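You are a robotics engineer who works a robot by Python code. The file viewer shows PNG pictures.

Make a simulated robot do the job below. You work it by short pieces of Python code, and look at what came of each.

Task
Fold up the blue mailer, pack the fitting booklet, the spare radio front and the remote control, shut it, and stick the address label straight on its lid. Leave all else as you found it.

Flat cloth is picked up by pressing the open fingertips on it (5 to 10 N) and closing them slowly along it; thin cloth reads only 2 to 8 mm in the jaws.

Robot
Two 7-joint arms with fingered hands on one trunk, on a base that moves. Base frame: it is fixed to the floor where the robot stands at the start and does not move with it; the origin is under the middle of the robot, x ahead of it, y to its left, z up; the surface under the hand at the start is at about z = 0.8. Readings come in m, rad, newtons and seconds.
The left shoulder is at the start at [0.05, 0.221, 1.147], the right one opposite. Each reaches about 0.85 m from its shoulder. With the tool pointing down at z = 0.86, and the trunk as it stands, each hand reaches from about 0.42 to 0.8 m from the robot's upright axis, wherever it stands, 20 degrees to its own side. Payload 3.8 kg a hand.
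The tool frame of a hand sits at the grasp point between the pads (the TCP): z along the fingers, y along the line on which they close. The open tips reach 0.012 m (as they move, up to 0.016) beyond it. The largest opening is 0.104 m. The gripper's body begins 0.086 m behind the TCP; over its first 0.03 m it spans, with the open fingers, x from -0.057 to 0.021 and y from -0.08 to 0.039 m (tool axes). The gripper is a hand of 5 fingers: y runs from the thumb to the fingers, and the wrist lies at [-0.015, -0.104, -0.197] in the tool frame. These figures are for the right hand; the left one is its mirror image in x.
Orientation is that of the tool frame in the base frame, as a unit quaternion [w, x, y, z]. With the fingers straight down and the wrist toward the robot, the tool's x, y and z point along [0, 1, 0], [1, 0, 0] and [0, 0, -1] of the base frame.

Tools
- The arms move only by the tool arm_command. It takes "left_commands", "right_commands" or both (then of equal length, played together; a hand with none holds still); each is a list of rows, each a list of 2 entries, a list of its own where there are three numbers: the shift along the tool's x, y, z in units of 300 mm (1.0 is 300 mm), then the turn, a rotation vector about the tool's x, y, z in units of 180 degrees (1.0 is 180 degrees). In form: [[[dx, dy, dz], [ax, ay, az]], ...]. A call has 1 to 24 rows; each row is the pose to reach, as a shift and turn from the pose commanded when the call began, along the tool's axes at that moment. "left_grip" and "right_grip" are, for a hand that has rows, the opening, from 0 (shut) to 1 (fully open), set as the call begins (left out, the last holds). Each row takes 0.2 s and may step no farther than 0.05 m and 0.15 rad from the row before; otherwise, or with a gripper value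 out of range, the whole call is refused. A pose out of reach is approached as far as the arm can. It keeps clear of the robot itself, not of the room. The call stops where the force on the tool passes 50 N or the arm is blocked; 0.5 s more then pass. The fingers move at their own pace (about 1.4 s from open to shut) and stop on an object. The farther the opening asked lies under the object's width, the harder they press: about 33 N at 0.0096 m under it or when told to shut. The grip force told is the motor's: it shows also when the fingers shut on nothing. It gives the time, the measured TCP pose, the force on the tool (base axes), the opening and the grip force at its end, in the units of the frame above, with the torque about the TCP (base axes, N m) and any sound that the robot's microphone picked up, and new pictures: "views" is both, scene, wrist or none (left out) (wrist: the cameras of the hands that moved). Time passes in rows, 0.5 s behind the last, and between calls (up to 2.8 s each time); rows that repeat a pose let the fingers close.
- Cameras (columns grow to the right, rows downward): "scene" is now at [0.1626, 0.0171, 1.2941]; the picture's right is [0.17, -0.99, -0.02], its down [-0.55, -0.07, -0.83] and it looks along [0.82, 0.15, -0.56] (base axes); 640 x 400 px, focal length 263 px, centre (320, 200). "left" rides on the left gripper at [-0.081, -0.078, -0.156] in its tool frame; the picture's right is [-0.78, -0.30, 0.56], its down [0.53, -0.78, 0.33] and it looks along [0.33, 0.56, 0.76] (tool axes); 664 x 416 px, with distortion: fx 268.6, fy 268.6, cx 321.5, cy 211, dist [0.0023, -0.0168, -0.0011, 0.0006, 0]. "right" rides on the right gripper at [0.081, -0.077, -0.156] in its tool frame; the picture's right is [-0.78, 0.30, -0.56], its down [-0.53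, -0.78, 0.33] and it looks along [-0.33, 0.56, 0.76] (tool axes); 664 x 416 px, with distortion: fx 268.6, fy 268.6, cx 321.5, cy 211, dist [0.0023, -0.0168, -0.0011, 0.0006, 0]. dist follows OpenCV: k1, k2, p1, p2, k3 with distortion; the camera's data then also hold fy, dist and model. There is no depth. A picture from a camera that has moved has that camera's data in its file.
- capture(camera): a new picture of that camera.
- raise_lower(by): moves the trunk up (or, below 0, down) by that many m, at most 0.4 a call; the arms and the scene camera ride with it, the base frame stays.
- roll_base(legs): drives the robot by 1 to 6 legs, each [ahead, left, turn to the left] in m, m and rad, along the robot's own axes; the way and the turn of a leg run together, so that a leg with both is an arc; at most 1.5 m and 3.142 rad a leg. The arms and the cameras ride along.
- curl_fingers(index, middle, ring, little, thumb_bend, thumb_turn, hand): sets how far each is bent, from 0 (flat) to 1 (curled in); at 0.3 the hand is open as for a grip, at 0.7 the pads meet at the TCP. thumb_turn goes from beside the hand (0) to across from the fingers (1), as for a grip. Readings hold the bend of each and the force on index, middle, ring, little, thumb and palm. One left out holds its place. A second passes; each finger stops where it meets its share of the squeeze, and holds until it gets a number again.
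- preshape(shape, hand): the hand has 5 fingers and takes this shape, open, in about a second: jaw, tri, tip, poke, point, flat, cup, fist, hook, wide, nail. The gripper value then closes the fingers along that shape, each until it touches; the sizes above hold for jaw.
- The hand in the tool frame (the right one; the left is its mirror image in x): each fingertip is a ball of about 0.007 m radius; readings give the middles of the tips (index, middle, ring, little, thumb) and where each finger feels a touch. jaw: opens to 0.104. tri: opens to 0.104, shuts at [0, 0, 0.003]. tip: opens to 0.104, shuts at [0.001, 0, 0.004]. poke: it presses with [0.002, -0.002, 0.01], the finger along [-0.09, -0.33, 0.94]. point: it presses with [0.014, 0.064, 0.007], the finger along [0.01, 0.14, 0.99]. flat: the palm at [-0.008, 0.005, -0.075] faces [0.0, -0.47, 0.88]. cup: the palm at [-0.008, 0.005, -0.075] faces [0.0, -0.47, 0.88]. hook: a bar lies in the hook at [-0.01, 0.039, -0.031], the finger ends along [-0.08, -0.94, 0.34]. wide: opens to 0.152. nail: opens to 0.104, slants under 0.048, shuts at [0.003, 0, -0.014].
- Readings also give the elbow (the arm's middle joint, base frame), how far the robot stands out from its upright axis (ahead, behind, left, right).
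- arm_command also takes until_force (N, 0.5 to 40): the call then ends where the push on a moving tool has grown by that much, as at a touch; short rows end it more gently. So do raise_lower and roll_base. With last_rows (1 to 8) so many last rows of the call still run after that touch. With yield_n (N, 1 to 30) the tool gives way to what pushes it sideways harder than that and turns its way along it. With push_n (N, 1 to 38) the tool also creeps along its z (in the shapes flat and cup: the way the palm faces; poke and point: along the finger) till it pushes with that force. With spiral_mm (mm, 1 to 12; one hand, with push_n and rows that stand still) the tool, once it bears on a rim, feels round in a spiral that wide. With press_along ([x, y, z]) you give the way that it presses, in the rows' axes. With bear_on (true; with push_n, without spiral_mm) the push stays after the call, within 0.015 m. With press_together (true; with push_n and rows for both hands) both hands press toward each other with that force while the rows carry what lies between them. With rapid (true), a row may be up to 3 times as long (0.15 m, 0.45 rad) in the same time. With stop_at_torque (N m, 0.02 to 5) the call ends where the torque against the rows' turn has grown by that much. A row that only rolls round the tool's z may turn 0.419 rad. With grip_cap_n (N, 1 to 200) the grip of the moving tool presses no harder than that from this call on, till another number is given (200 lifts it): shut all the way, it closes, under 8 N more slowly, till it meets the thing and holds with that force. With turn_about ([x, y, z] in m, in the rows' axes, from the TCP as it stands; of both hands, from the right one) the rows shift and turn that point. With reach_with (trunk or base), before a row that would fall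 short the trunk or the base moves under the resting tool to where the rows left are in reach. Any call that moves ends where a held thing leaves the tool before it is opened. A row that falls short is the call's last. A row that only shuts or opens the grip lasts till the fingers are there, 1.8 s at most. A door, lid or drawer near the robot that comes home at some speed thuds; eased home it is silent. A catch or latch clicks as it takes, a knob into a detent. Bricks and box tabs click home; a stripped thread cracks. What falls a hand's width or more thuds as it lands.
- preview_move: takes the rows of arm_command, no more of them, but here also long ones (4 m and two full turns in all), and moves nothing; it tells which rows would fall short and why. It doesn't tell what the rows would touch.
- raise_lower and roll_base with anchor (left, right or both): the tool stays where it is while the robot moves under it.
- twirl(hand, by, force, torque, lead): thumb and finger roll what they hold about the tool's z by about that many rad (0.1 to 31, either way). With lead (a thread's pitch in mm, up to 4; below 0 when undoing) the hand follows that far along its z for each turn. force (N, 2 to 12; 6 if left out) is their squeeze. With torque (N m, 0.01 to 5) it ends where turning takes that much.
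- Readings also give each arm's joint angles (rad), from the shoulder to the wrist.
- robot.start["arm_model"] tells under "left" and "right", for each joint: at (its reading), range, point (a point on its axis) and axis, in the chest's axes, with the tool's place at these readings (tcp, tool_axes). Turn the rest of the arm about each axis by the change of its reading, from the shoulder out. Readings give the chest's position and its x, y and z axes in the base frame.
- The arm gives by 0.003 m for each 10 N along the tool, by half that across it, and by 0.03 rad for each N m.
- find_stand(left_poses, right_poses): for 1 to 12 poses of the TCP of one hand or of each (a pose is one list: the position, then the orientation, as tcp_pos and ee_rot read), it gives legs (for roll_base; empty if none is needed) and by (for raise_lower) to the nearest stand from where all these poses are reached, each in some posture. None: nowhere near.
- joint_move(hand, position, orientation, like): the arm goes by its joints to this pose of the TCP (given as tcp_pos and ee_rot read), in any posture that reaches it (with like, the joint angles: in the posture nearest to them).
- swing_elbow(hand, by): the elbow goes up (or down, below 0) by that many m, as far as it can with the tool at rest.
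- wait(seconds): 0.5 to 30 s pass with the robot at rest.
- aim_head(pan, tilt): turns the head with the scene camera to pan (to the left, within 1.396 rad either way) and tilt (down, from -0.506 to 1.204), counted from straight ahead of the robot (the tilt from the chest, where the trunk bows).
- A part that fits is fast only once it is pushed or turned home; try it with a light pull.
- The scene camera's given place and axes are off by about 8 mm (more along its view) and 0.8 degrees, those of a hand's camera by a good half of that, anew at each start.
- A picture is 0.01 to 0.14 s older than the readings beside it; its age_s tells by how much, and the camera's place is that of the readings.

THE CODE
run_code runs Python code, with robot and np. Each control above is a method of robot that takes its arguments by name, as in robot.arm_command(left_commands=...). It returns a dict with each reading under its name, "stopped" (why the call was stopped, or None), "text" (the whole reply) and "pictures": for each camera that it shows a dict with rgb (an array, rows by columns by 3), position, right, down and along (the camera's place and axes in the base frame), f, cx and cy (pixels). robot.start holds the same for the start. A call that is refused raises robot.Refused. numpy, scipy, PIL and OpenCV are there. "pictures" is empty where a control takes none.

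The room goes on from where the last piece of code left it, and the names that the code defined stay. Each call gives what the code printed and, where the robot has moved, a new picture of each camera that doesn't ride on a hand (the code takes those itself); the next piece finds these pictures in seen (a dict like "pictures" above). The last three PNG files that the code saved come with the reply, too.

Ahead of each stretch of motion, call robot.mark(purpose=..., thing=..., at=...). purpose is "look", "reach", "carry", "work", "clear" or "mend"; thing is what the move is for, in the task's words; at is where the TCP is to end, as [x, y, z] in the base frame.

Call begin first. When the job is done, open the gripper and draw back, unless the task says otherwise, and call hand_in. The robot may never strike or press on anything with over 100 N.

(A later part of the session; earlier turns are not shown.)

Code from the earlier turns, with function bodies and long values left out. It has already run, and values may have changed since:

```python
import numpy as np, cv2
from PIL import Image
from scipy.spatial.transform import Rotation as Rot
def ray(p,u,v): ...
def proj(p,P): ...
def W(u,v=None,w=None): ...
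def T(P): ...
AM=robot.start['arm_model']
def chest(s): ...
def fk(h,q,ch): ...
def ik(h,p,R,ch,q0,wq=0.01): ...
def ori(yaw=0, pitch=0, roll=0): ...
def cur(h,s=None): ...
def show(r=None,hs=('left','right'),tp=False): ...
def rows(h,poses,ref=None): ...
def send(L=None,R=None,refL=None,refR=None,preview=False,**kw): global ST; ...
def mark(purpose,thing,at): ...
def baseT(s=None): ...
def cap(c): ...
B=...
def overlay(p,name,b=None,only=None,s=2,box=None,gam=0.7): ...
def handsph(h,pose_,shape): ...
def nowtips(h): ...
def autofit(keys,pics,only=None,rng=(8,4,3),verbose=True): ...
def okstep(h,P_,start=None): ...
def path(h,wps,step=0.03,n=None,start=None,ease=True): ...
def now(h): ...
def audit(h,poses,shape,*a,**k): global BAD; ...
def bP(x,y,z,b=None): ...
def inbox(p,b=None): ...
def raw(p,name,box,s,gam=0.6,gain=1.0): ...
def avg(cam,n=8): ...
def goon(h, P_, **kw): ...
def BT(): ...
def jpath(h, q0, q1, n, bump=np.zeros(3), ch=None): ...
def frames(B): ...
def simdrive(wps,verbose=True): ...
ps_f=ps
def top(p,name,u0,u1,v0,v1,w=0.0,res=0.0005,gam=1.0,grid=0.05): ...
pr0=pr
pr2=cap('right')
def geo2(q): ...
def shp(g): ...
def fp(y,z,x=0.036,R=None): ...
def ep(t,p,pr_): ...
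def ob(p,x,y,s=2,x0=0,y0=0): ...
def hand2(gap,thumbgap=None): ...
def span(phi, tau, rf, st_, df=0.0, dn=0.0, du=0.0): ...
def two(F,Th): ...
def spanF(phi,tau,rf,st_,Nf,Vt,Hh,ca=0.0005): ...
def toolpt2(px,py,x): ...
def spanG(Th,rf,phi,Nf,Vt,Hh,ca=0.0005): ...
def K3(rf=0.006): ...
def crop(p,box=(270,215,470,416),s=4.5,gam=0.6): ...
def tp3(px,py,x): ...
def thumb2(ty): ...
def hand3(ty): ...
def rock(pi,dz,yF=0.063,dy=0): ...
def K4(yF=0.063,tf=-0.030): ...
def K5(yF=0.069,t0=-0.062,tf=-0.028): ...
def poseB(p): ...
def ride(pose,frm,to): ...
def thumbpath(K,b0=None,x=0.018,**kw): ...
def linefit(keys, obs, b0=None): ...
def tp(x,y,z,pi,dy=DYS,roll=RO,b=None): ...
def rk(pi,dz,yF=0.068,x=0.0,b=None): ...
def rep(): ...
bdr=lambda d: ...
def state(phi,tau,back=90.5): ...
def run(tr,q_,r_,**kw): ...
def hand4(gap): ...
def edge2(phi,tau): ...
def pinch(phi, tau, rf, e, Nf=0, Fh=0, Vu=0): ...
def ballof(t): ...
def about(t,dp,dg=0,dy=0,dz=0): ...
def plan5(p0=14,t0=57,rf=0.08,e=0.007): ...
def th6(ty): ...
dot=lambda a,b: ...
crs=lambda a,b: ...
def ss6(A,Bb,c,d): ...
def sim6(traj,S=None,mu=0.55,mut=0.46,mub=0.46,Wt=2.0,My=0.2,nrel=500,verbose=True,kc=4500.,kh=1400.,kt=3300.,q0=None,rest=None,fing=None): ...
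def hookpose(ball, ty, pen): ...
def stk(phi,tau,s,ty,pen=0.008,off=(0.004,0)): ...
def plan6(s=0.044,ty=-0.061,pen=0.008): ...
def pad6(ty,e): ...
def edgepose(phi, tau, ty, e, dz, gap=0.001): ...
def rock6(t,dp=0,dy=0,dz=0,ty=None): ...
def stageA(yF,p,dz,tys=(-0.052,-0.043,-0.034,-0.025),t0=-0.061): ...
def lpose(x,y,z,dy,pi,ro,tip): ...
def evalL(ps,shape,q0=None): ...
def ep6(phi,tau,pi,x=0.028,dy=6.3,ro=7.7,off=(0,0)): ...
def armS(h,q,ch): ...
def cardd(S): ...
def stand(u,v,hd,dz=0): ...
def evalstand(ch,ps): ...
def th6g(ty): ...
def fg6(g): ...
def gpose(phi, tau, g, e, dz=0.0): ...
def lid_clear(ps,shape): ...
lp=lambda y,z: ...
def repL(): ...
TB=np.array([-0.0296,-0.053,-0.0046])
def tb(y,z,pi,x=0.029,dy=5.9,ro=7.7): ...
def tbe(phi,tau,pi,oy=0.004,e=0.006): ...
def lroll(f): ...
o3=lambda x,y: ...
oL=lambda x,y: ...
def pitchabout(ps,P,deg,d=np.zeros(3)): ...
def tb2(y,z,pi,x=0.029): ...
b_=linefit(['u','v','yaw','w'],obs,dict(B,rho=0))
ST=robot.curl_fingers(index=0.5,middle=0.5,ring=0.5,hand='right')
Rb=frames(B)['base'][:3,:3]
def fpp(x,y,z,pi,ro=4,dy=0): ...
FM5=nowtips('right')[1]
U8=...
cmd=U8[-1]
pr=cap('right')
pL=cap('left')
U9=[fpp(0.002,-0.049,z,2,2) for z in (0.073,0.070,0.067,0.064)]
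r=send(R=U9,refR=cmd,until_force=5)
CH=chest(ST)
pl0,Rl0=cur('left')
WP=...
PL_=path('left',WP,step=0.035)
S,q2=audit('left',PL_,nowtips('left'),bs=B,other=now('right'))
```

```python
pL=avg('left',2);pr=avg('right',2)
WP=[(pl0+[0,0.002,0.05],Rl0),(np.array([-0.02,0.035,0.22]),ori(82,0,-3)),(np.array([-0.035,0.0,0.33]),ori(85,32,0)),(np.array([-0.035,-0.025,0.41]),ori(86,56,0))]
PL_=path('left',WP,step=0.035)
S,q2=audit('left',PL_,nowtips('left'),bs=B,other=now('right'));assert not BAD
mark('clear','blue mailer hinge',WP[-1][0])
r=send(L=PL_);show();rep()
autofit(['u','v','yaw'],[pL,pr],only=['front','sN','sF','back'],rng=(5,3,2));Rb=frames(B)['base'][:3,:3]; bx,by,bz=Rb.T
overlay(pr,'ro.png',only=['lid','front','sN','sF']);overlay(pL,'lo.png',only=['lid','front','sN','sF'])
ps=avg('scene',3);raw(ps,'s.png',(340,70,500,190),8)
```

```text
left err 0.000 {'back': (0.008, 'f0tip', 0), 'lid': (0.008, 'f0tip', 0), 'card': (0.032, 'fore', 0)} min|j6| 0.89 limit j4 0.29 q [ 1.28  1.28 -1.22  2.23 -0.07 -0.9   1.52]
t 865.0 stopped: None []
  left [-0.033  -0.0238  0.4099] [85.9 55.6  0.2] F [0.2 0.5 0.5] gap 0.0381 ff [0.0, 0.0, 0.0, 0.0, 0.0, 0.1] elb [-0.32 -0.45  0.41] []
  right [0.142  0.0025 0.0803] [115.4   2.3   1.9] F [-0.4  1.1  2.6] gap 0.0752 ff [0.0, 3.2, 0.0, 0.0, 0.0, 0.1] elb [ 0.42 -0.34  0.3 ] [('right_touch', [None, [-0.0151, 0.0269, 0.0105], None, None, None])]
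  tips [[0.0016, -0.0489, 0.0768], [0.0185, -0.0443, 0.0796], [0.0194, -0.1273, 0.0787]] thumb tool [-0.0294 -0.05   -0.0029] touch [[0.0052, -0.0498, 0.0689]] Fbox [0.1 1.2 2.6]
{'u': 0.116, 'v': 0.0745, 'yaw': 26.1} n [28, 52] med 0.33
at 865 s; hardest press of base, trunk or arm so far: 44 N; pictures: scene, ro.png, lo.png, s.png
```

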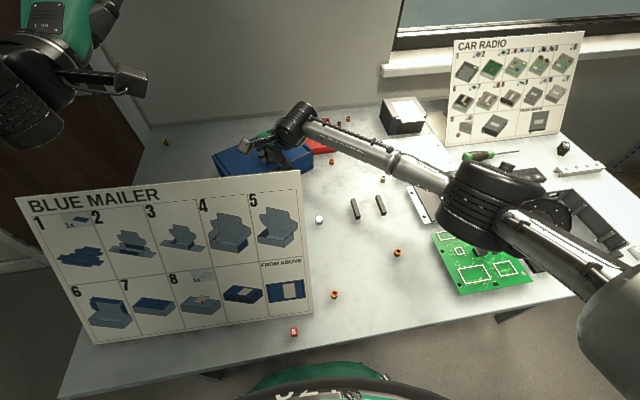

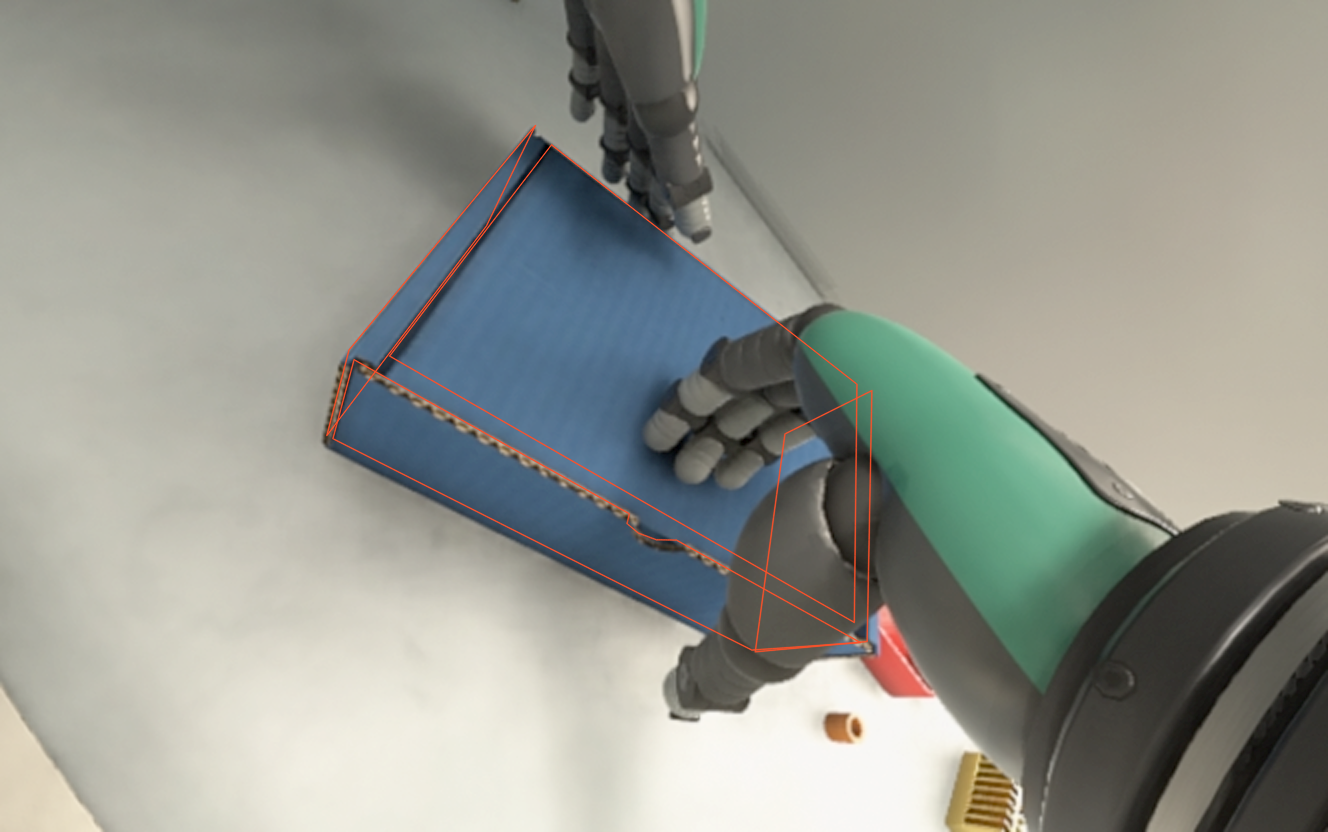

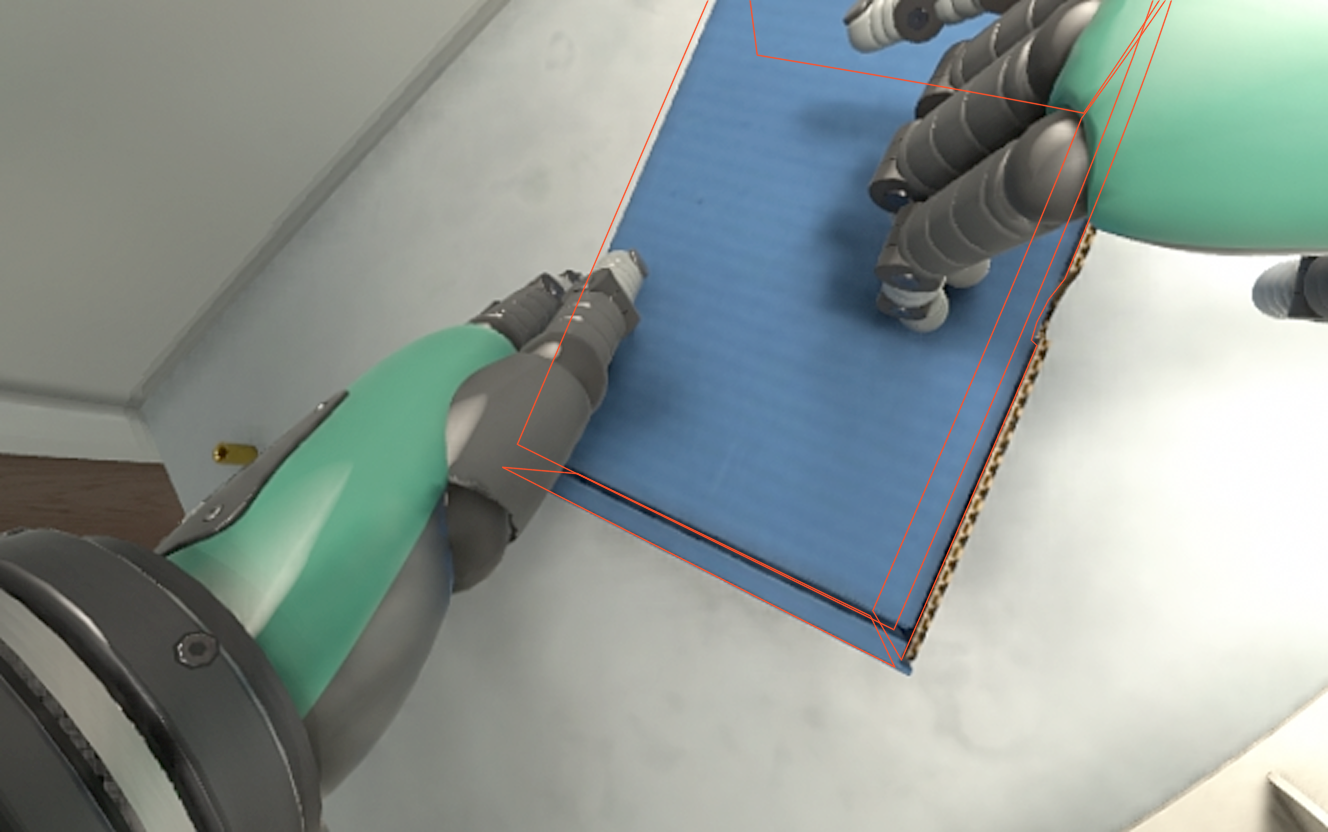

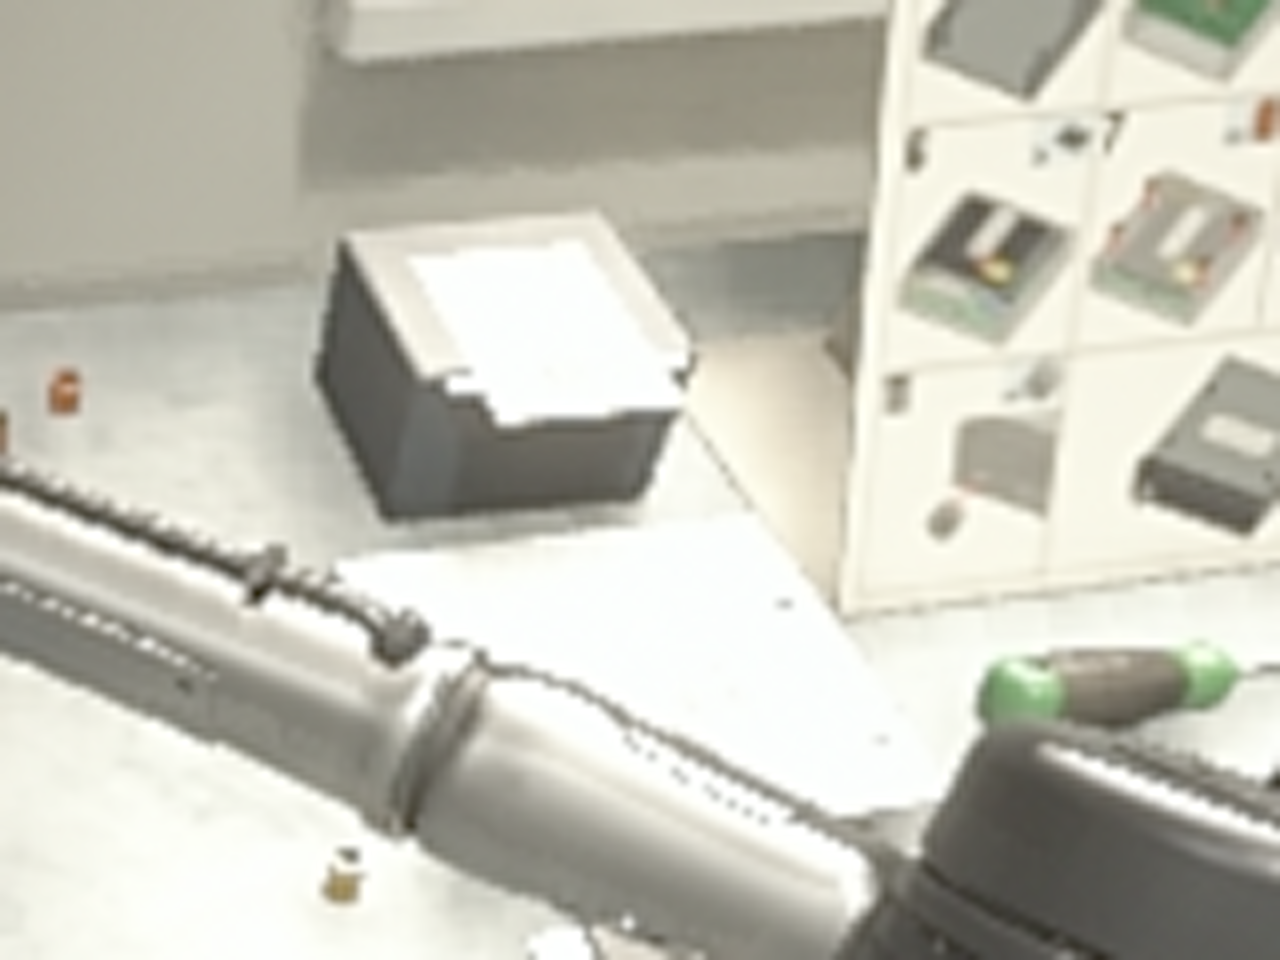

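```python
B.update(lid=90.3,tuck=90,back=90.5)
def rayT(p,x,y): 
    d=BT().T@ray(p,x,y);return T(p['position']),d/np.linalg.norm(d)
def onT(p,x,y,w): o,d=rayT(p,x,y);return o+d*(w-o[2])/d[2]
c8=lambda x,y:(340+(x+.5)/8-.5,70+(y+.5)/8-.5)
bot=[onT(ps,*c8(*q),0) for q in ((385,522),(640,498),(315,378))];print(np.round(bot,4))
for w in (0.06,0.07,0.08,0.09):
    print(w,np.round([onT(ps,*c8(*q),w)[:2] for q in ((428,378),(695,350),(340,237),(597,211))],3).tolist(),np.round([onT(ps,*c8(*q),w)[:2] for q in ((503,425),(690,402),(405,257),(583,242))],3).tolist())
pics={k:v for k,v in globals().items() if isinstance(v,dict) and 'rgb' in v and 'position' in v}
for k,v in pics.items():
    uv=proj(v,np.array([W(0.59,0.22,0.07)]))[0];d=(W(0.59,0.22,0.07)-np.array(v['position']))@np.array(v['along'])
    if d>0 and 0<uv[0]<v['rgb'].shape[1] and 0<uv[1]<v['rgb'].shape[0]: print(k,v['rgb'].shape,T(v['position']).round(2),uv.round(),round(d,2))
```

```text
[[0.5393 0.1743 0.    ]
 [0.6536 0.171  0.    ]
 [0.5426 0.2792 0.    ]]
0.06 [[0.55, 0.189], [0.666, 0.189], [0.548, 0.295], [0.668, 0.296]] [[0.568, 0.153], [0.649, 0.155], [0.571, 0.275], [0.652, 0.273]]
0.07 [[0.542, 0.175], [0.657, 0.175], [0.541, 0.28], [0.658, 0.28]] [[0.561, 0.141], [0.64, 0.142], [0.563, 0.26], [0.643, 0.258]]
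0.08 [[0.535, 0.162], [0.647, 0.161], [0.533, 0.264], [0.649, 0.265]] [[0.553, 0.128], [0.63, 0.129], [0.555, 0.245], [0.633, 0.243]]
0.09 [[0.528, 0.148], [0.637, 0.148], [0.526, 0.248], [0.639, 0.249]] [[0.545, 0.115], [0.621, 0.116], [0.548, 0.23], [0.624, 0.228]]
S0 (400, 640, 3) [-0.47 -0.26  0.49] [396. 138.] 1.16
S3 (400, 640, 3) [-0.47 -0.09  0.63] [249.  93.] 1.11
L3 (416, 664, 3) [-0.13 -0.    0.45] [260.  98.] 0.76
L4 (416, 664, 3) [-0.07  0.02  0.41] [131. 412.] 0.53
R5 (416, 664, 3) [-0.23  0.08  0.12] [265.  76.] 0.73
Lc (416, 664, 3) [-0.33 -0.    0.21] [386. 226.] 0.93
Rc (416, 664, 3) [-0.47 -0.09 -0.04] [328. 294.] 1.06
Sc (400, 640, 3) [-0.58 -0.09  0.54] [242.  38.] 1.07
ps (400, 640, 3) [ 0.18 -0.5   0.57] [402. 108.] 0.88
pr0 (416, 664, 3) [ 0.3  -0.21  0.17] [514. 135.] 0.42
ps_h (400, 640, 3) [-0.69 -0.16  0.54] [336.  23.] 1.17
pl_h (416, 664, 3) [-0.47  0.05  0.13] [321. 140.] 1.04
pr_h (416, 664, 3) [-0.32 -0.14  0.14] [447. 307.] 0.84
pl_a (416, 664, 3) [-0.42  0.09  0.18] [510. 183.] 0.84
pr_a (416, 664, 3) [-0.32 -0.14  0.14] [443. 303.] 0.85
ps8 (400, 640, 3) [-0.69 -0.16  0.54] [336.  23.] 1.17
ps_end (400, 640, 3) [-0.42 -0.13  0.54] [323.  51.] 1.02
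pl_end2 (416, 664, 3) [-0.09 -0.11  0.33] [376.  61.] 0.69
pr_e3 (416, 664, 3) [-0.1  -0.22  0.4 ] [ 78. 261.] 0.64
pl_e3 (416, 664, 3) [-0.12 -0.05  0.4 ] [466. 314.] 0.69
ps_f (400, 640, 3) [ 0.38 -0.54  0.54] [472. 118.] 0.77
pr_k (416, 664, 3) [ 0.31 -0.2   0.22] [494. 131.] 0.43
pr2 (416, 664, 3) [ 0.26 -0.06  0.23] [502. 201.] 0.38
ps2 (400, 640, 3) [ 0.38 -0.54  0.54] [472. 119.] 0.77
at 865 s; hardest press of base, trunk or arm so far: 44 N; pictures: none, as the robot has not moved
```

```python
ims=[]
for p in (pr0,pr2,ps_f):
    c=proj(p,np.array([W(0.595,0.2,0.045)]))[0].round().astype(int);h=70 if p is not ps_f else 47
    x0,y0=max(0,min(c[0]-h,p['rgb'].shape[1]-2*h)),max(0,c[1]-h);ims.append(cv2.resize(p['rgb'][y0:y0+2*h,x0:x0+2*h],(700,700),interpolation=cv2.INTER_CUBIC));print(x0,y0,700/(2*h))
Image.fromarray(np.hstack(ims)).save('a.png')
pp=cap('right');print(proj(pp,np.array([W(0.595,0.2,0.045)])))
```

```text
430 83 5.0
418 150 5.0
423 83 7.446808510638298
[[584.7990742  429.85691042]]
at 865 s; hardest press of base, trunk or arm so far: 44 N; pictures: none, as the robot has not moved
```

View a.png

```text
The path a.png is not an absolute path, it should start with `/`. Maybe you meant /a.png?
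```

```python
for i,im in enumerate(ims): Image.fromarray(im).save('d%d.png'%i)
```

```text
at 865 s; hardest press of base, trunk or arm so far: 44 N; pictures: d0.png, d1.png, d2.png
```

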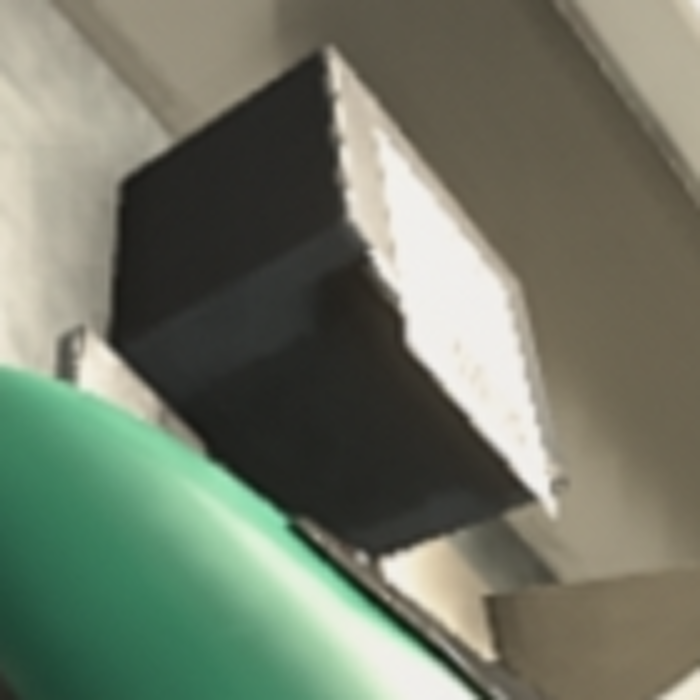

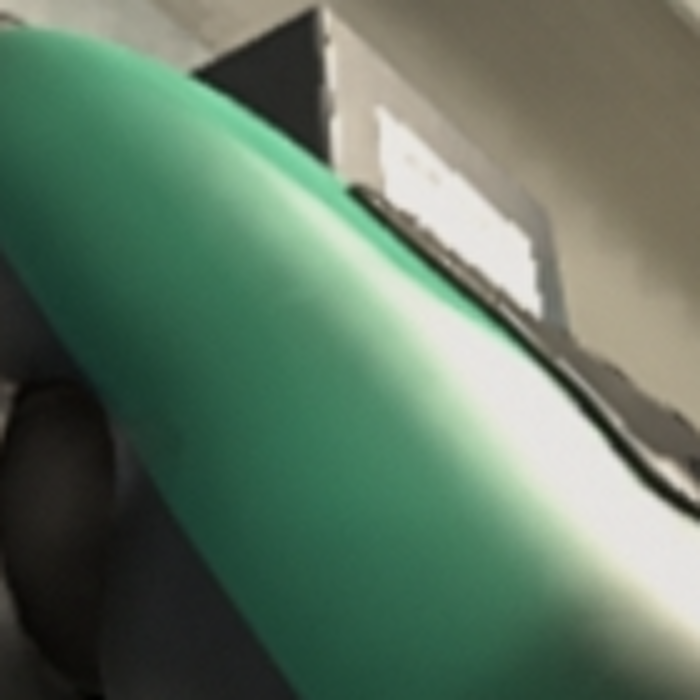

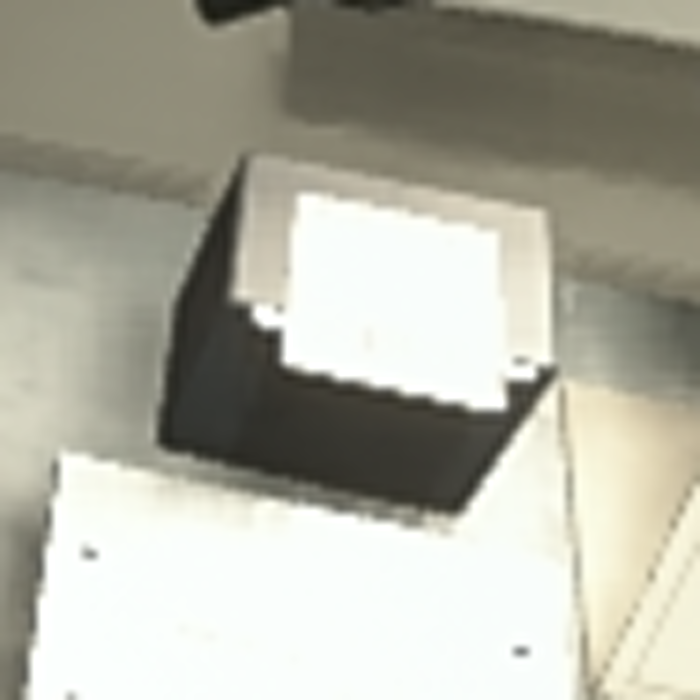

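```python
def palmup(yaw,tilt=0,roll=0):
    # tool z along yaw, tilted down by tilt; tool y down
    R0_=np.array([[0,-1,0],[0,0,-1],[1,0,0.]]).T
    return Rot.from_euler('z',yaw,degrees=True).as_matrix()@Rot.from_euler('y',tilt,degrees=True).as_matrix()@Rot.from_euler('x',roll,degrees=True).as_matrix()@R0_
print(np.linalg.det(palmup(90)),palmup(90).round(2),np.array(AM['right']['range']).round(2).tolist())
qR=np.array(ST['right_joint angles']);print(qR)
gP=(np.array([0.60,0.150,0.072]),palmup(90));pP=(bP(0.018,-0.05,0.10),palmup(B['yaw']+90,15))
for st_ in ((0.167,-0.608,86.8),(0.30,-0.625,95),(0.34,-0.615,90),(0.38,-0.625,100)):
    ch=stand(*st_);print(st_)
    for nm,ps_ in (('g',gP),('p',pP)):
        for q0 in ([1.0,0.3,-1.1,1.1,0.6,-0.9,2.9],[1.0,0.3,-1.1,1.1,0.6,-0.9,-2.6]):
            q,e1,e2=ik('right',W(ps_[0]),BT()@ps_[1],ch,np.array(q0))
            if e1<0.003 and e2<0.01: print('  ',nm,q.round(2),cardd(armS('right',q,ch)),T(fk('right',q,ch)[2][3]).round(2))
```

```text
1.0 [[ 1.  0.  0.]
 [-0.  0.  1.]
 [ 0. -1.  0.]] [[-1.15, 2.97], [-0.4, 2.57], [-2.57, 2.57], [0.03, 2.51], [-2.86, 2.86], [-2.01, 2.01], [-3.0, 3.0]]
[ 1.096  0.161 -1.216  1.072  0.754 -0.876  0.438]
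(0.167, -0.608, 86.8)
   p [ 0.58 -0.27 -0.27  1.19  0.01 -1.12  2.97] (0.01, 'fore') [ 0.31 -0.43  0.22]
   p [ 0.99  0.2  -1.17  1.19  0.64 -0.93 -2.69] (0.026, 'wrist') [ 0.44 -0.36  0.28]
(0.3, -0.625, 95)
   g [ 0.77  0.18  0.06  0.72  0.24 -0.53  2.97] (0.311, 'elbow') [ 0.55 -0.37  0.25]
   g [ 0.95  0.52 -0.99  0.72  0.6  -0.38 -2.61] (0.355, 'wrist') [ 0.62 -0.35  0.29]
   p [ 1.06 -0.05 -1.17  0.85  0.53 -0.91 -2.56] (0.026, 'wrist') [ 0.45 -0.33  0.3 ]
(0.34, -0.615, 90)
   g [ 0.83 -0.01  0.15  0.65  0.02 -0.5   2.97] (0.32, 'elbow') [ 0.56 -0.37  0.25]
   g [ 0.99  0.34 -1.03  0.65  0.48 -0.41 -2.53] (0.356, 'wrist') [ 0.63 -0.35  0.29]
   p [ 1.23 -0.37 -1.51  0.42  0.88 -0.72 -2.58] (0.025, 'wrist') [ 0.43 -0.35  0.34]
(0.38, -0.625, 100)
   g [ 0.68 -0.03  0.37  0.93 -0.1  -0.6   2.97] (0.315, 'elbow') [ 0.56 -0.37  0.22]
   g [ 0.84  0.55 -0.91  0.93  0.28 -0.55 -2.29] (0.361, 'wrist') [ 0.69 -0.34  0.27]
   p [ 1.16 -0.29 -1.15  0.44  0.53 -0.8  -2.55] (0.026, 'wrist') [ 0.44 -0.34  0.33]
at 865 s; hardest press of base, trunk or arm so far: 44 N; pictures: none, as the robot has not moved
```

```python
STN=(0.30,-0.622,94);legs=simdrive([STN]);print(legs)
ch=stand(*STN);pR=cur('right');q1,e1,e2=ik('right',W(pR[0]),BT()@pR[1],ch,qR);print(q1.round(2),e1,cardd(armS('right',q1,ch)))
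top(ps,'t.png',0.2,0.85,-0.2,0.36,res=0.0006)
```

```text
{'shelf': (0.028, '', 0), 'top': (0.188, '', 0), 'rear v': (-0.98, '', 14), 'wall': (0.263, 'rf3tip', 0), 'handle': (0.499, 'lf3tip', 0), 'card': (0.045, 'rfore', 0), 'table': (0.074, 'rf1tip', 14), 'box': (0.003, 'rf1tip', 9), 'card2': (0.356, 'relbow', 14)}
[[-0.015114224319046247, -0.13291125477248492, 0.12543009338242464]]
[ 1.18 -0.15 -1.23  0.64  0.69 -0.81  0.53] 8.170101124013258e-06 (0.044, 'wrist')
at 865 s; hardest press of base, trunk or arm so far: 44 N; pictures: t.png
```

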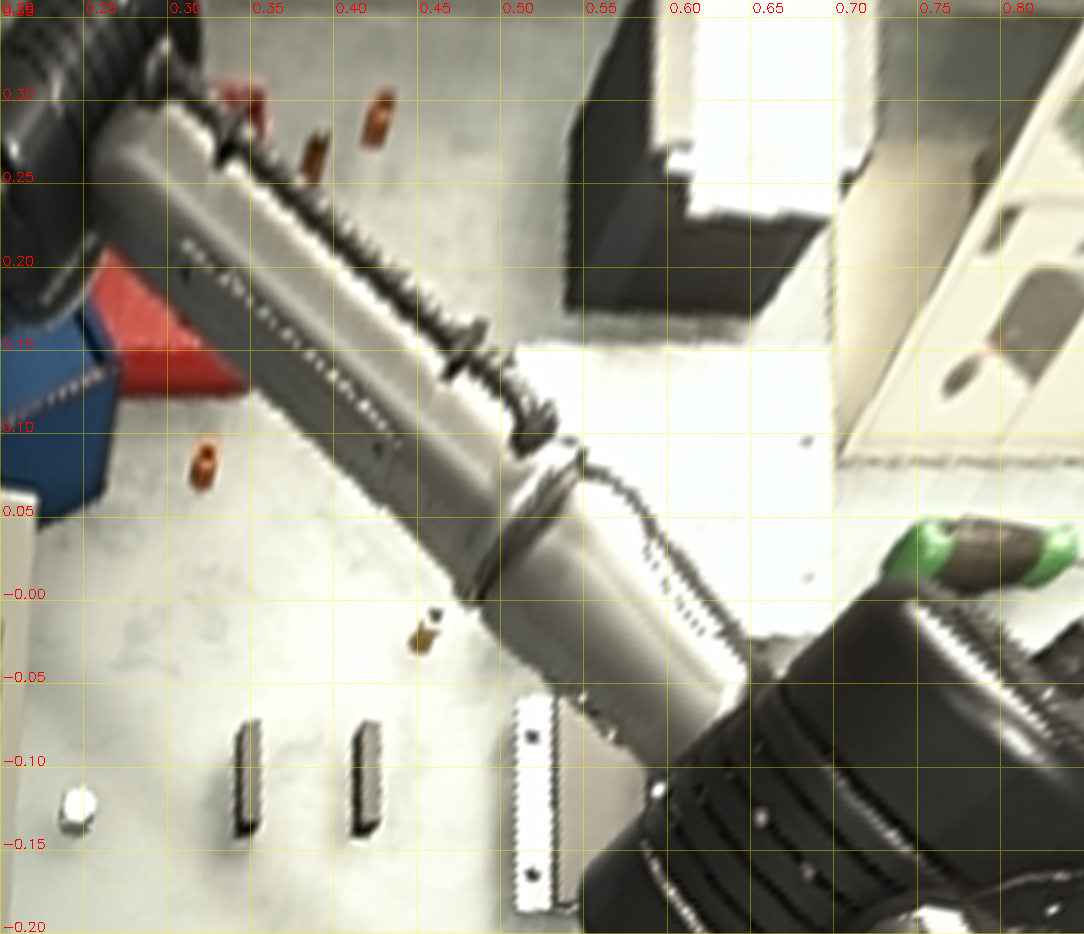

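```python
mark('reach','address label',np.array([0.6,0.144,0.072]))
ST=robot.roll_base(legs=legs,anchor='right');print(ST['stopped'],baseT());show();rep();print(ST['right_joint angles'])
ps2=avg('scene',4);c=proj(ps2,np.array([W(0.595,0.2,0.045)]))[0].round().astype(int);print(c);X0,Y0=c[0]-60,c[1]-45
raw(ps2,'s.png',(X0,Y0,X0+120,Y0+90),10,gam=1.6)
```

```text
None [ 0.3043694  -0.62601637 94.08994902]
t 868.4 stopped: None []
  left [ 0.0312 -0.0665  0.4087] [92.8 55.8  0.2] F [-0.1  0.2  0.3] gap 0.0381 ff [0.0, 0.1, 0.0, 0.0, 0.0, 0.0] elb [-0.2  -0.53  0.41] []
  right [0.1474 0.0024 0.0807] [115.1   2.3   1.8] F [0.5 0.2 3.2] gap 0.0752 ff [0.0, 3.2, 0.1, 0.0, 0.0, 0.1] elb [ 0.44 -0.33  0.33] [('right_touch', [None, [-0.0143, 0.026, 0.011], None, None, None])]
  tips [[0.0081, -0.0505, 0.0772], [0.0251, -0.046, 0.08], [0.0251, -0.1291, 0.0791]] thumb tool [-0.0294 -0.05   -0.0029] touch [[0.0109, -0.0523, 0.0688]] Fbox [ 0.5 -0.1  3.2]
[1.171, -0.138, -1.208, 0.663, 0.675, -0.824, 0.522]
[396 123]
at 868 s; hardest press of base, trunk or arm so far: 44 N; pictures: scene, s.png
```

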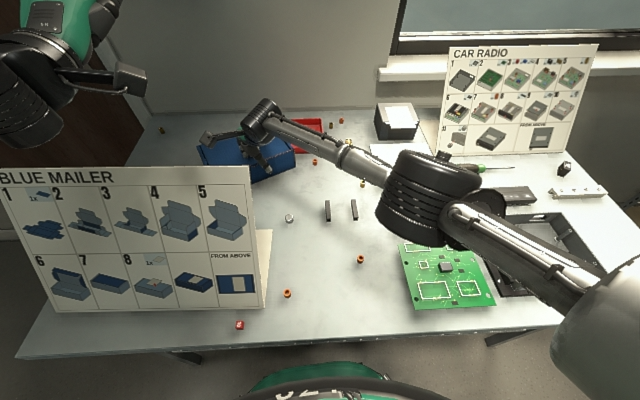

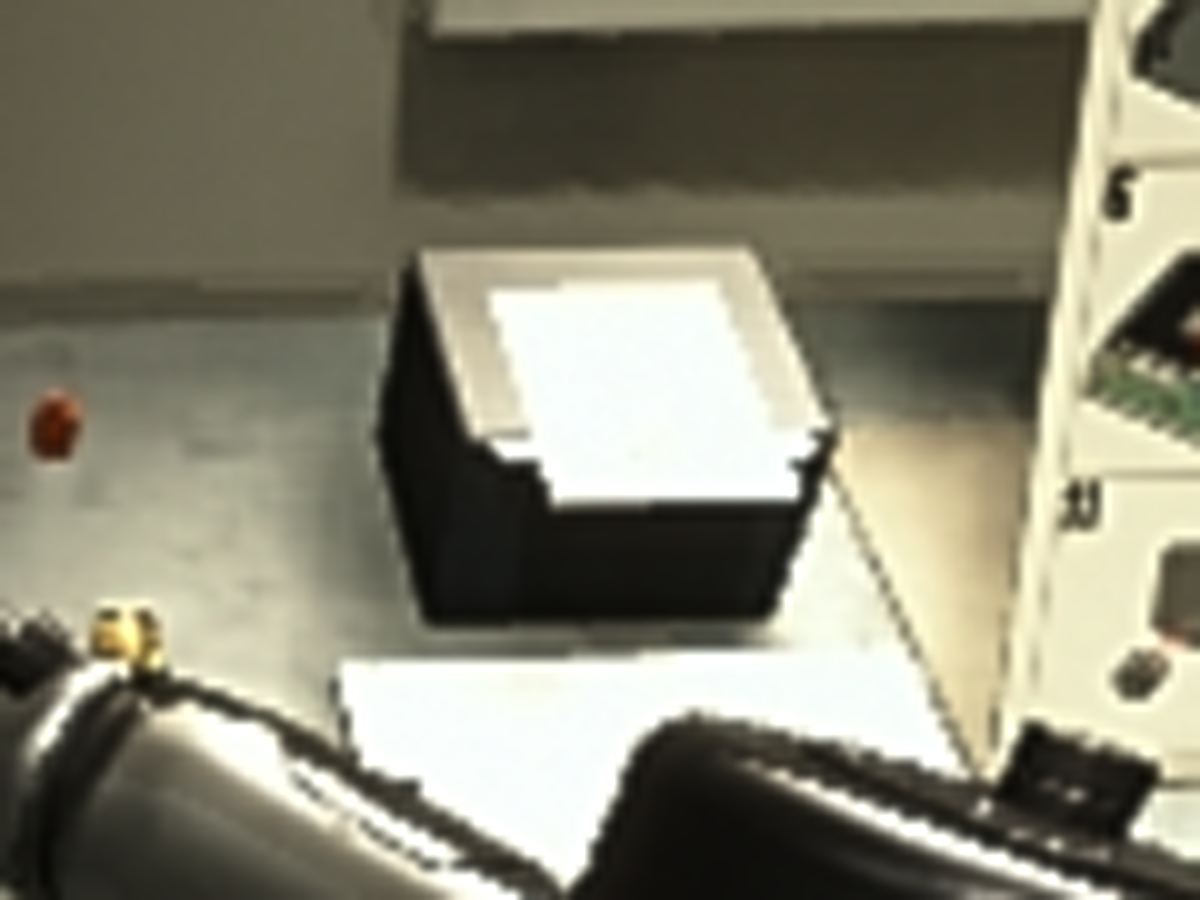

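```python
CH=chest(ST);p0,R0=cur('right')
c10=lambda x,y:(X0+(x+.5)/10-.5,Y0+(y+.5)/10-.5)
print(np.round([onT(ps2,*c10(*q),0) for q in ((425,625),(775,620),(380,435))],4).tolist())
for w in (0.07,0.075): print(w,np.round([onT(ps2,*c10(*q),w)[:2] for q in ((472,440),(833,432),(420,250),(750,246))],3).tolist(),np.round([onT(ps2,*c10(*q),w)[:2] for q in ((555,503),(798,498),(490,290),(718,281),(503,460))],3).tolist())
P_=path('right',[(p0+[0.002,-0.003,0.035],R0),(p0+[0.03,-0.01,0.075],ori(110,5,0))],step=0.025)
S,q2=audit('right',P_,nowtips('right'),bs=B,other=now('left'));assert not BAD
mark('clear','blue mailer lid',P_[-1][0])
r=goon('right',P_);show(hs=('right',))
pr=avg('right',3);autofit(['u','v','yaw'],[pr],only=['front','sN','sF','back'],rng=(6,3,2));Rb=frames(B)['base'][:3,:3]; bx,by,bz=Rb.T
raw(pr,'r.png',(140,60,500,340),3.6);overlay(pr,'ro.png',only=['lid','front','sN','sF'])
```

```text
[[0.5376, 0.1737, 0.0], [0.6558, 0.1701, 0.0], [0.542, 0.2793, 0.0]]
0.07 [[0.541, 0.177], [0.656, 0.176], [0.545, 0.284], [0.658, 0.281]] [[0.56, 0.144], [0.635, 0.143], [0.564, 0.26], [0.642, 0.261], [0.548, 0.167]]
0.075 [[0.538, 0.17], [0.652, 0.169], [0.543, 0.276], [0.655, 0.273]] [[0.557, 0.138], [0.632, 0.136], [0.561, 0.252], [0.638, 0.253], [0.546, 0.16]]
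right err 0.000 {'card': (0.035, 'wrist', 3)} min|j6| 0.86 limit j2 0.29 q [ 1.2   0.08 -1.21  1.11  0.57 -1.08  0.76]
t 869.7 stopped: None []
  right [ 0.1774 -0.0077  0.154 ] [109.9   5.4   0.2] F [0.  0.7 0. ] gap 0.0752 ff [0.0, 0.1, 0.1, 0.1, 0.1, 0.0] elb [ 0.5  -0.31  0.35] []
{'u': 0.1166, 'v': 0.0709, 'yaw': 26.2} n [99] med 0.34
at 870 s; hardest press of base, trunk or arm so far: 44 N; pictures: scene, r.png, ro.png
```

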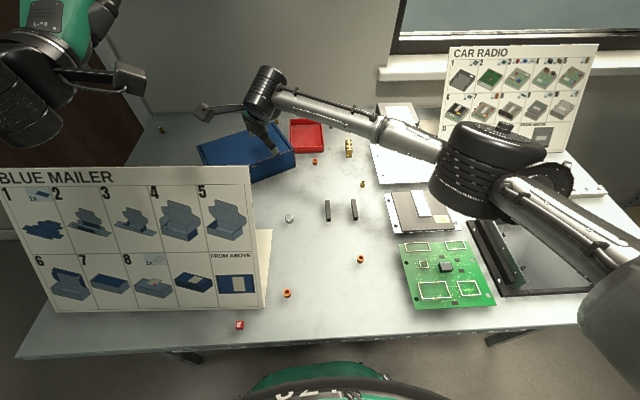

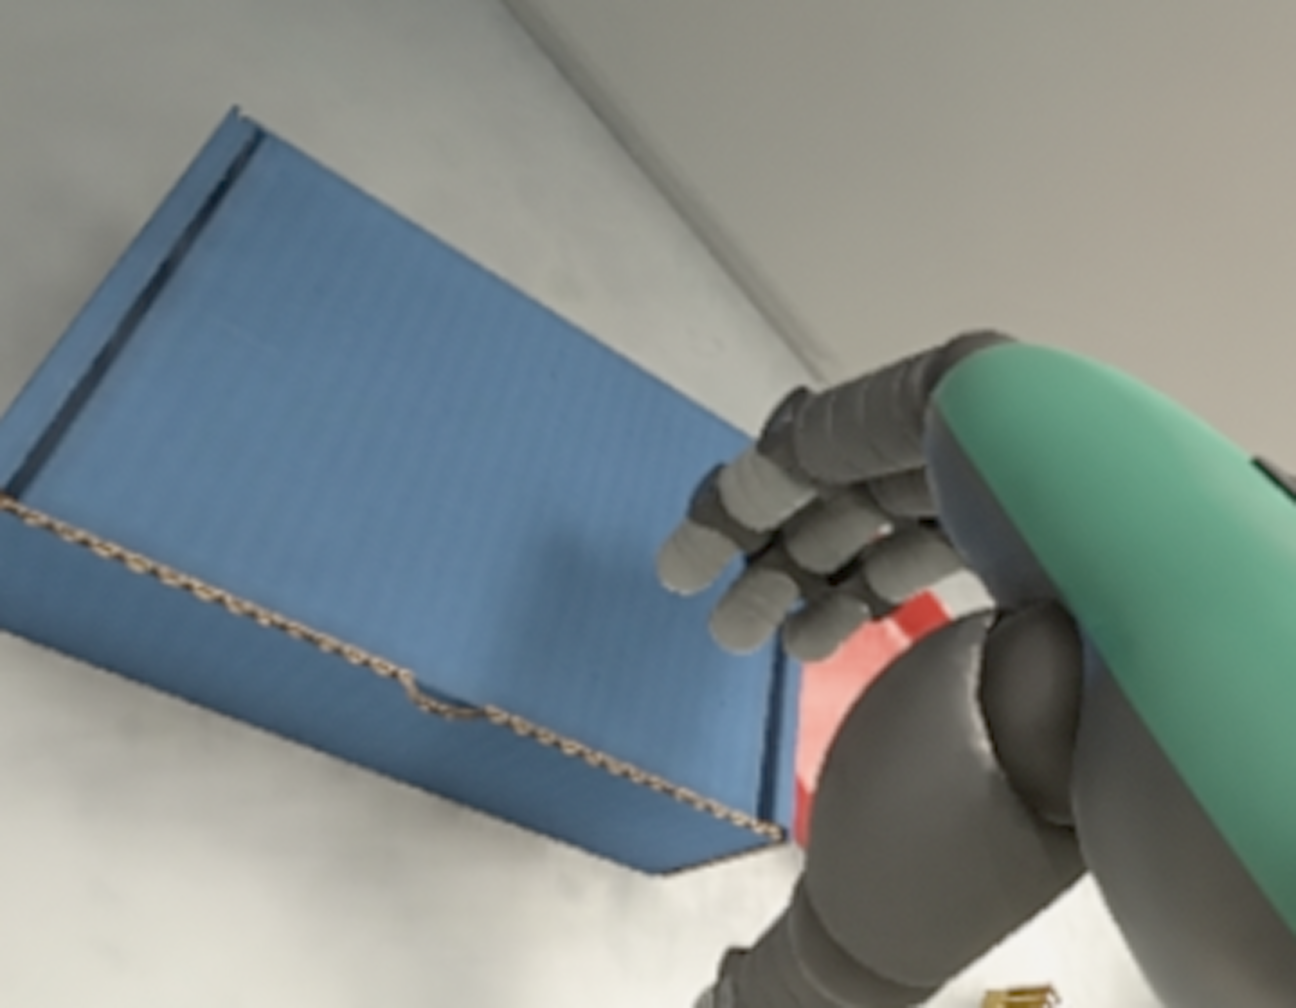

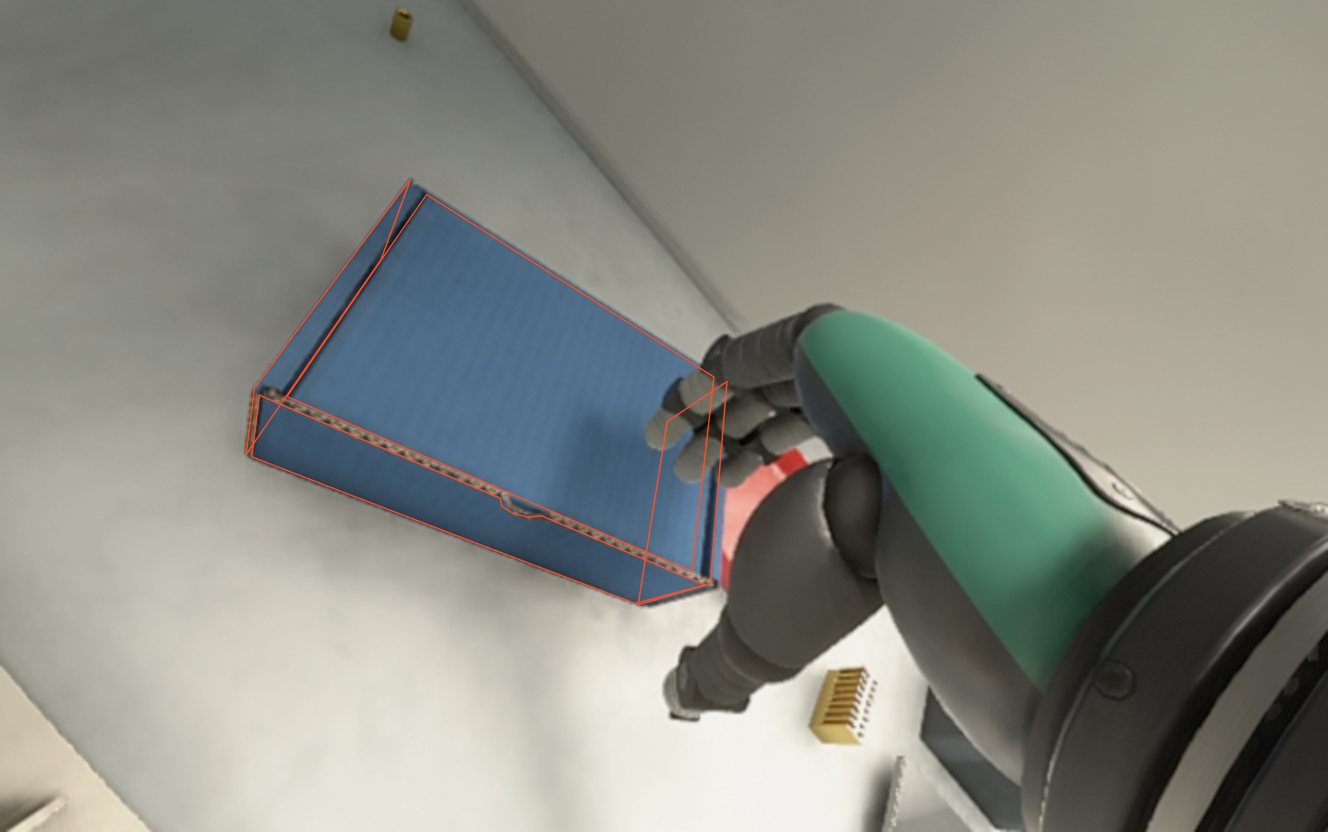

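```python
CH=chest(ST);qR=np.array(ST['right_joint angles']);J22=shp(0.033) if callable(shp) else None;print(J22)
pre=(np.array([0.599,0.085,0.080]),palmup(89.5,3))
q1,e1,e2=ik('right',W(pre[0]),BT()@pre[1],CH,np.array([0.95,0.52,-0.99,0.9,0.6,-0.5,-2.6]));print(q1.round(2),e1)
def lab_env(S):
    D={}
    for c,r_,n in S:
        d={'disp':np.linalg.norm([c[0]-np.clip(c[0],0.537,0.657),c[1]-np.clip(c[1],0.16,0.282),max(0,c[2]-0.073)]),'rcard':np.linalg.norm([max(0,0.70-c[0]),max(0,0.085+0.5*min(c[2],0.27)-c[1])*0.89,max(0,c[2]-0.28)]),'low':c[2]-0.012}
        for k,v in d.items():
            if k not in D or v-r_<D[k][0]: D[k]=(round(float(v-r_),3),n)
    return D
for n in (22,24):
    P_,Q=jpath('right',qR,q1,n,bump=np.array([0,-0.02,0.03]));print(n,okstep('right',P_))
P_[-1]=pre
print(np.round([p[0] for p in P_[::3]],3).tolist())
S,q2=audit('right',P_,J22,bs=B,other=now('left'));print(BAD,lab_env([s for p in P_ for s in handsph('right',p,J22)]))
r=robot.preview_move(right_commands=rows('right',P_));print(r['text'])
```

```text
[[ 0.006       0.02323611  0.00369444]
 [-0.011       0.02323611  0.004     ]
 [-0.02730556  0.02354167  0.        ]
 [-0.04230556  0.02436111 -0.01413889]
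 [ 0.         -0.02423611  0.00269444]]
[ 0.76  0.73 -0.92  1.23  0.44 -0.62 -2.38] 4.607014891607688e-06
22 False
24 True
[[0.188, -0.005, 0.151], [0.244, 0.007, 0.14], [0.302, 0.021, 0.13], [0.362, 0.035, 0.121], [0.421, 0.05, 0.112], [0.477, 0.064, 0.103], [0.529, 0.075, 0.094], [0.576, 0.083, 0.085]]
right err 0.000 {'card': (0.03, 'cam', 3)} min|j6| 0.38 limit j3 0.25 q [ 1.57  0.71 -2.31  1.23  0.35 -0.38 -1.31]
[] {'disp': (0.065, 'f1tip'), 'rcard': (0.091, 'f0tip'), 'low': (0.018, 'f0')}
every row is in reach
right fingertips at the last pose, as now bent (base frame): [[1.259, -0.238, 0.851], [1.245, -0.228, 0.855], [1.228, -0.223, 0.85], [1.193, -0.248, 0.809], [1.228, -0.221, 0.934]]
at 870 s; hardest press of base, trunk or arm so far: 44 N; pictures: scene
```

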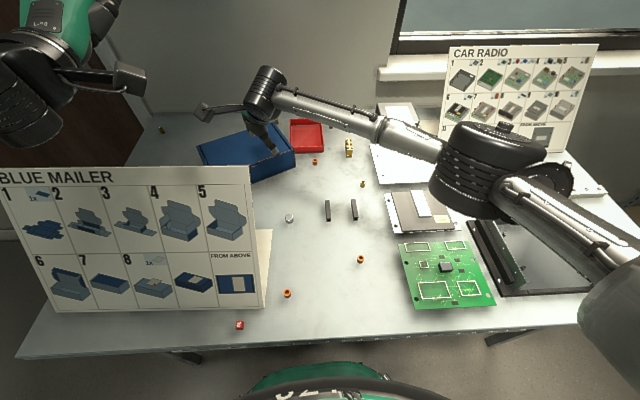

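```python
mark('reach','address label',np.array([0.599,0.146,0.072]))
r=goon('right',P_,right_grip=0.22);cmd=P_[-1];show(hs=('right',));print(ST['right_joint angles'],ST['right_shape'],nowtips('right'))
pr=avg('right',4);raw(pr,'r.png',(0,0,664,416),2,gam=1.0)
ps3=avg('scene',2)
```

```text
t 874.8 stopped: None []
  right [0.5997 0.0879 0.0826] [-90.3 -86.6   0.5] F [-0.1 -0.5 -0.4] gap 0.0321 ff [0.0, 0.0, 0.0, 0.0, 0.1, 0.0] elb [ 0.68 -0.34  0.4 ] []
[1.525, 0.735, -2.21, 1.218, 0.424, -0.398, -1.47] wide [[ 0.0058  0.0239  0.0041]
 [-0.0117  0.0245  0.0037]
 [-0.0278  0.0243  0.0004]
 [-0.0428  0.0276 -0.0129]
 [ 0.0001 -0.0243  0.0027]]
at 875 s; hardest press of base, trunk or arm so far: 44 N; pictures: scene, r.png
```

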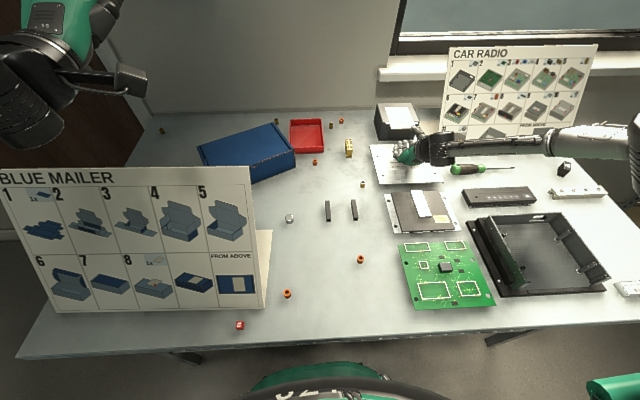

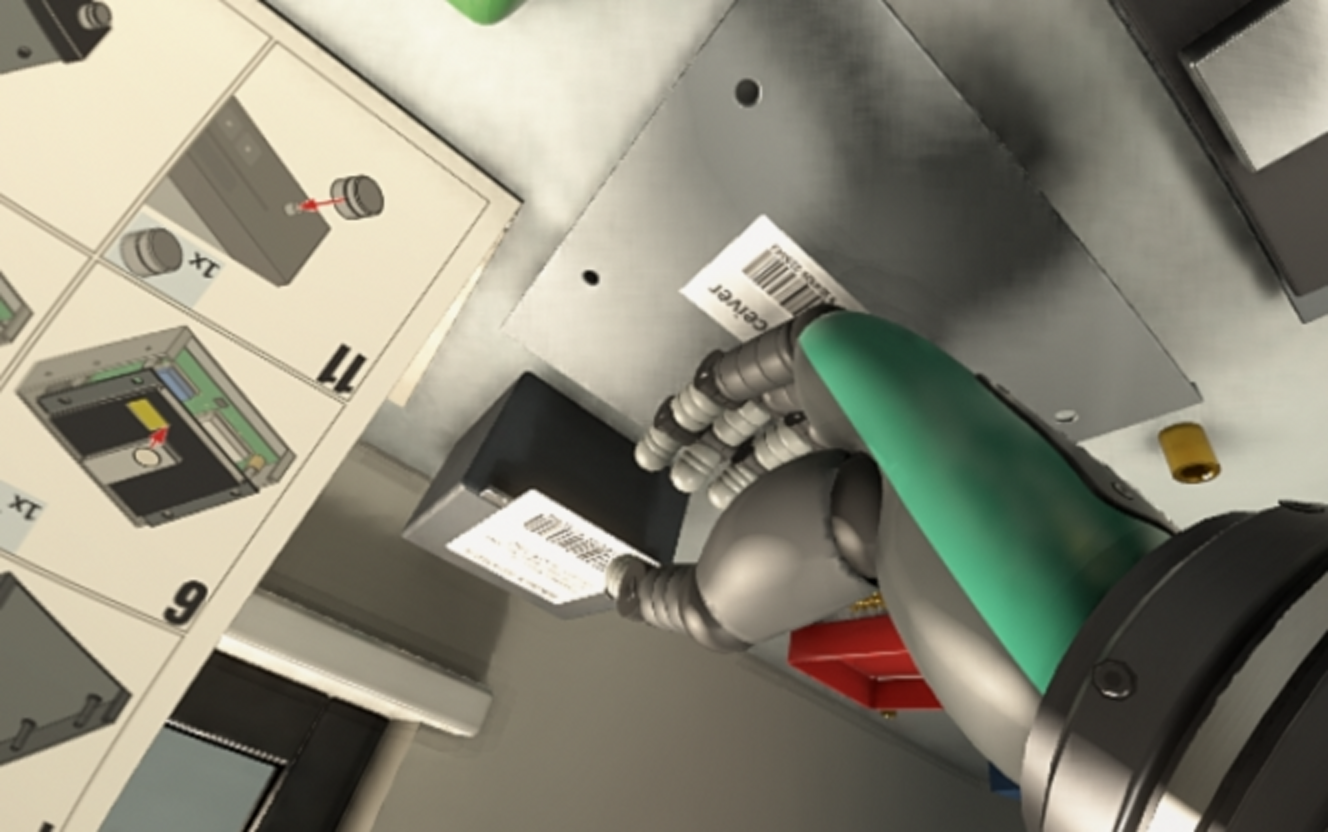

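```python
raw(pr,'r.png',(190,170,360,320),7,gam=0.8)
raw(ps3,'s.png',(270,100,350,170),12,gam=0.8)
```

```text
at 875 s; hardest press of base, trunk or arm so far: 44 N; pictures: r.png, s.png
```

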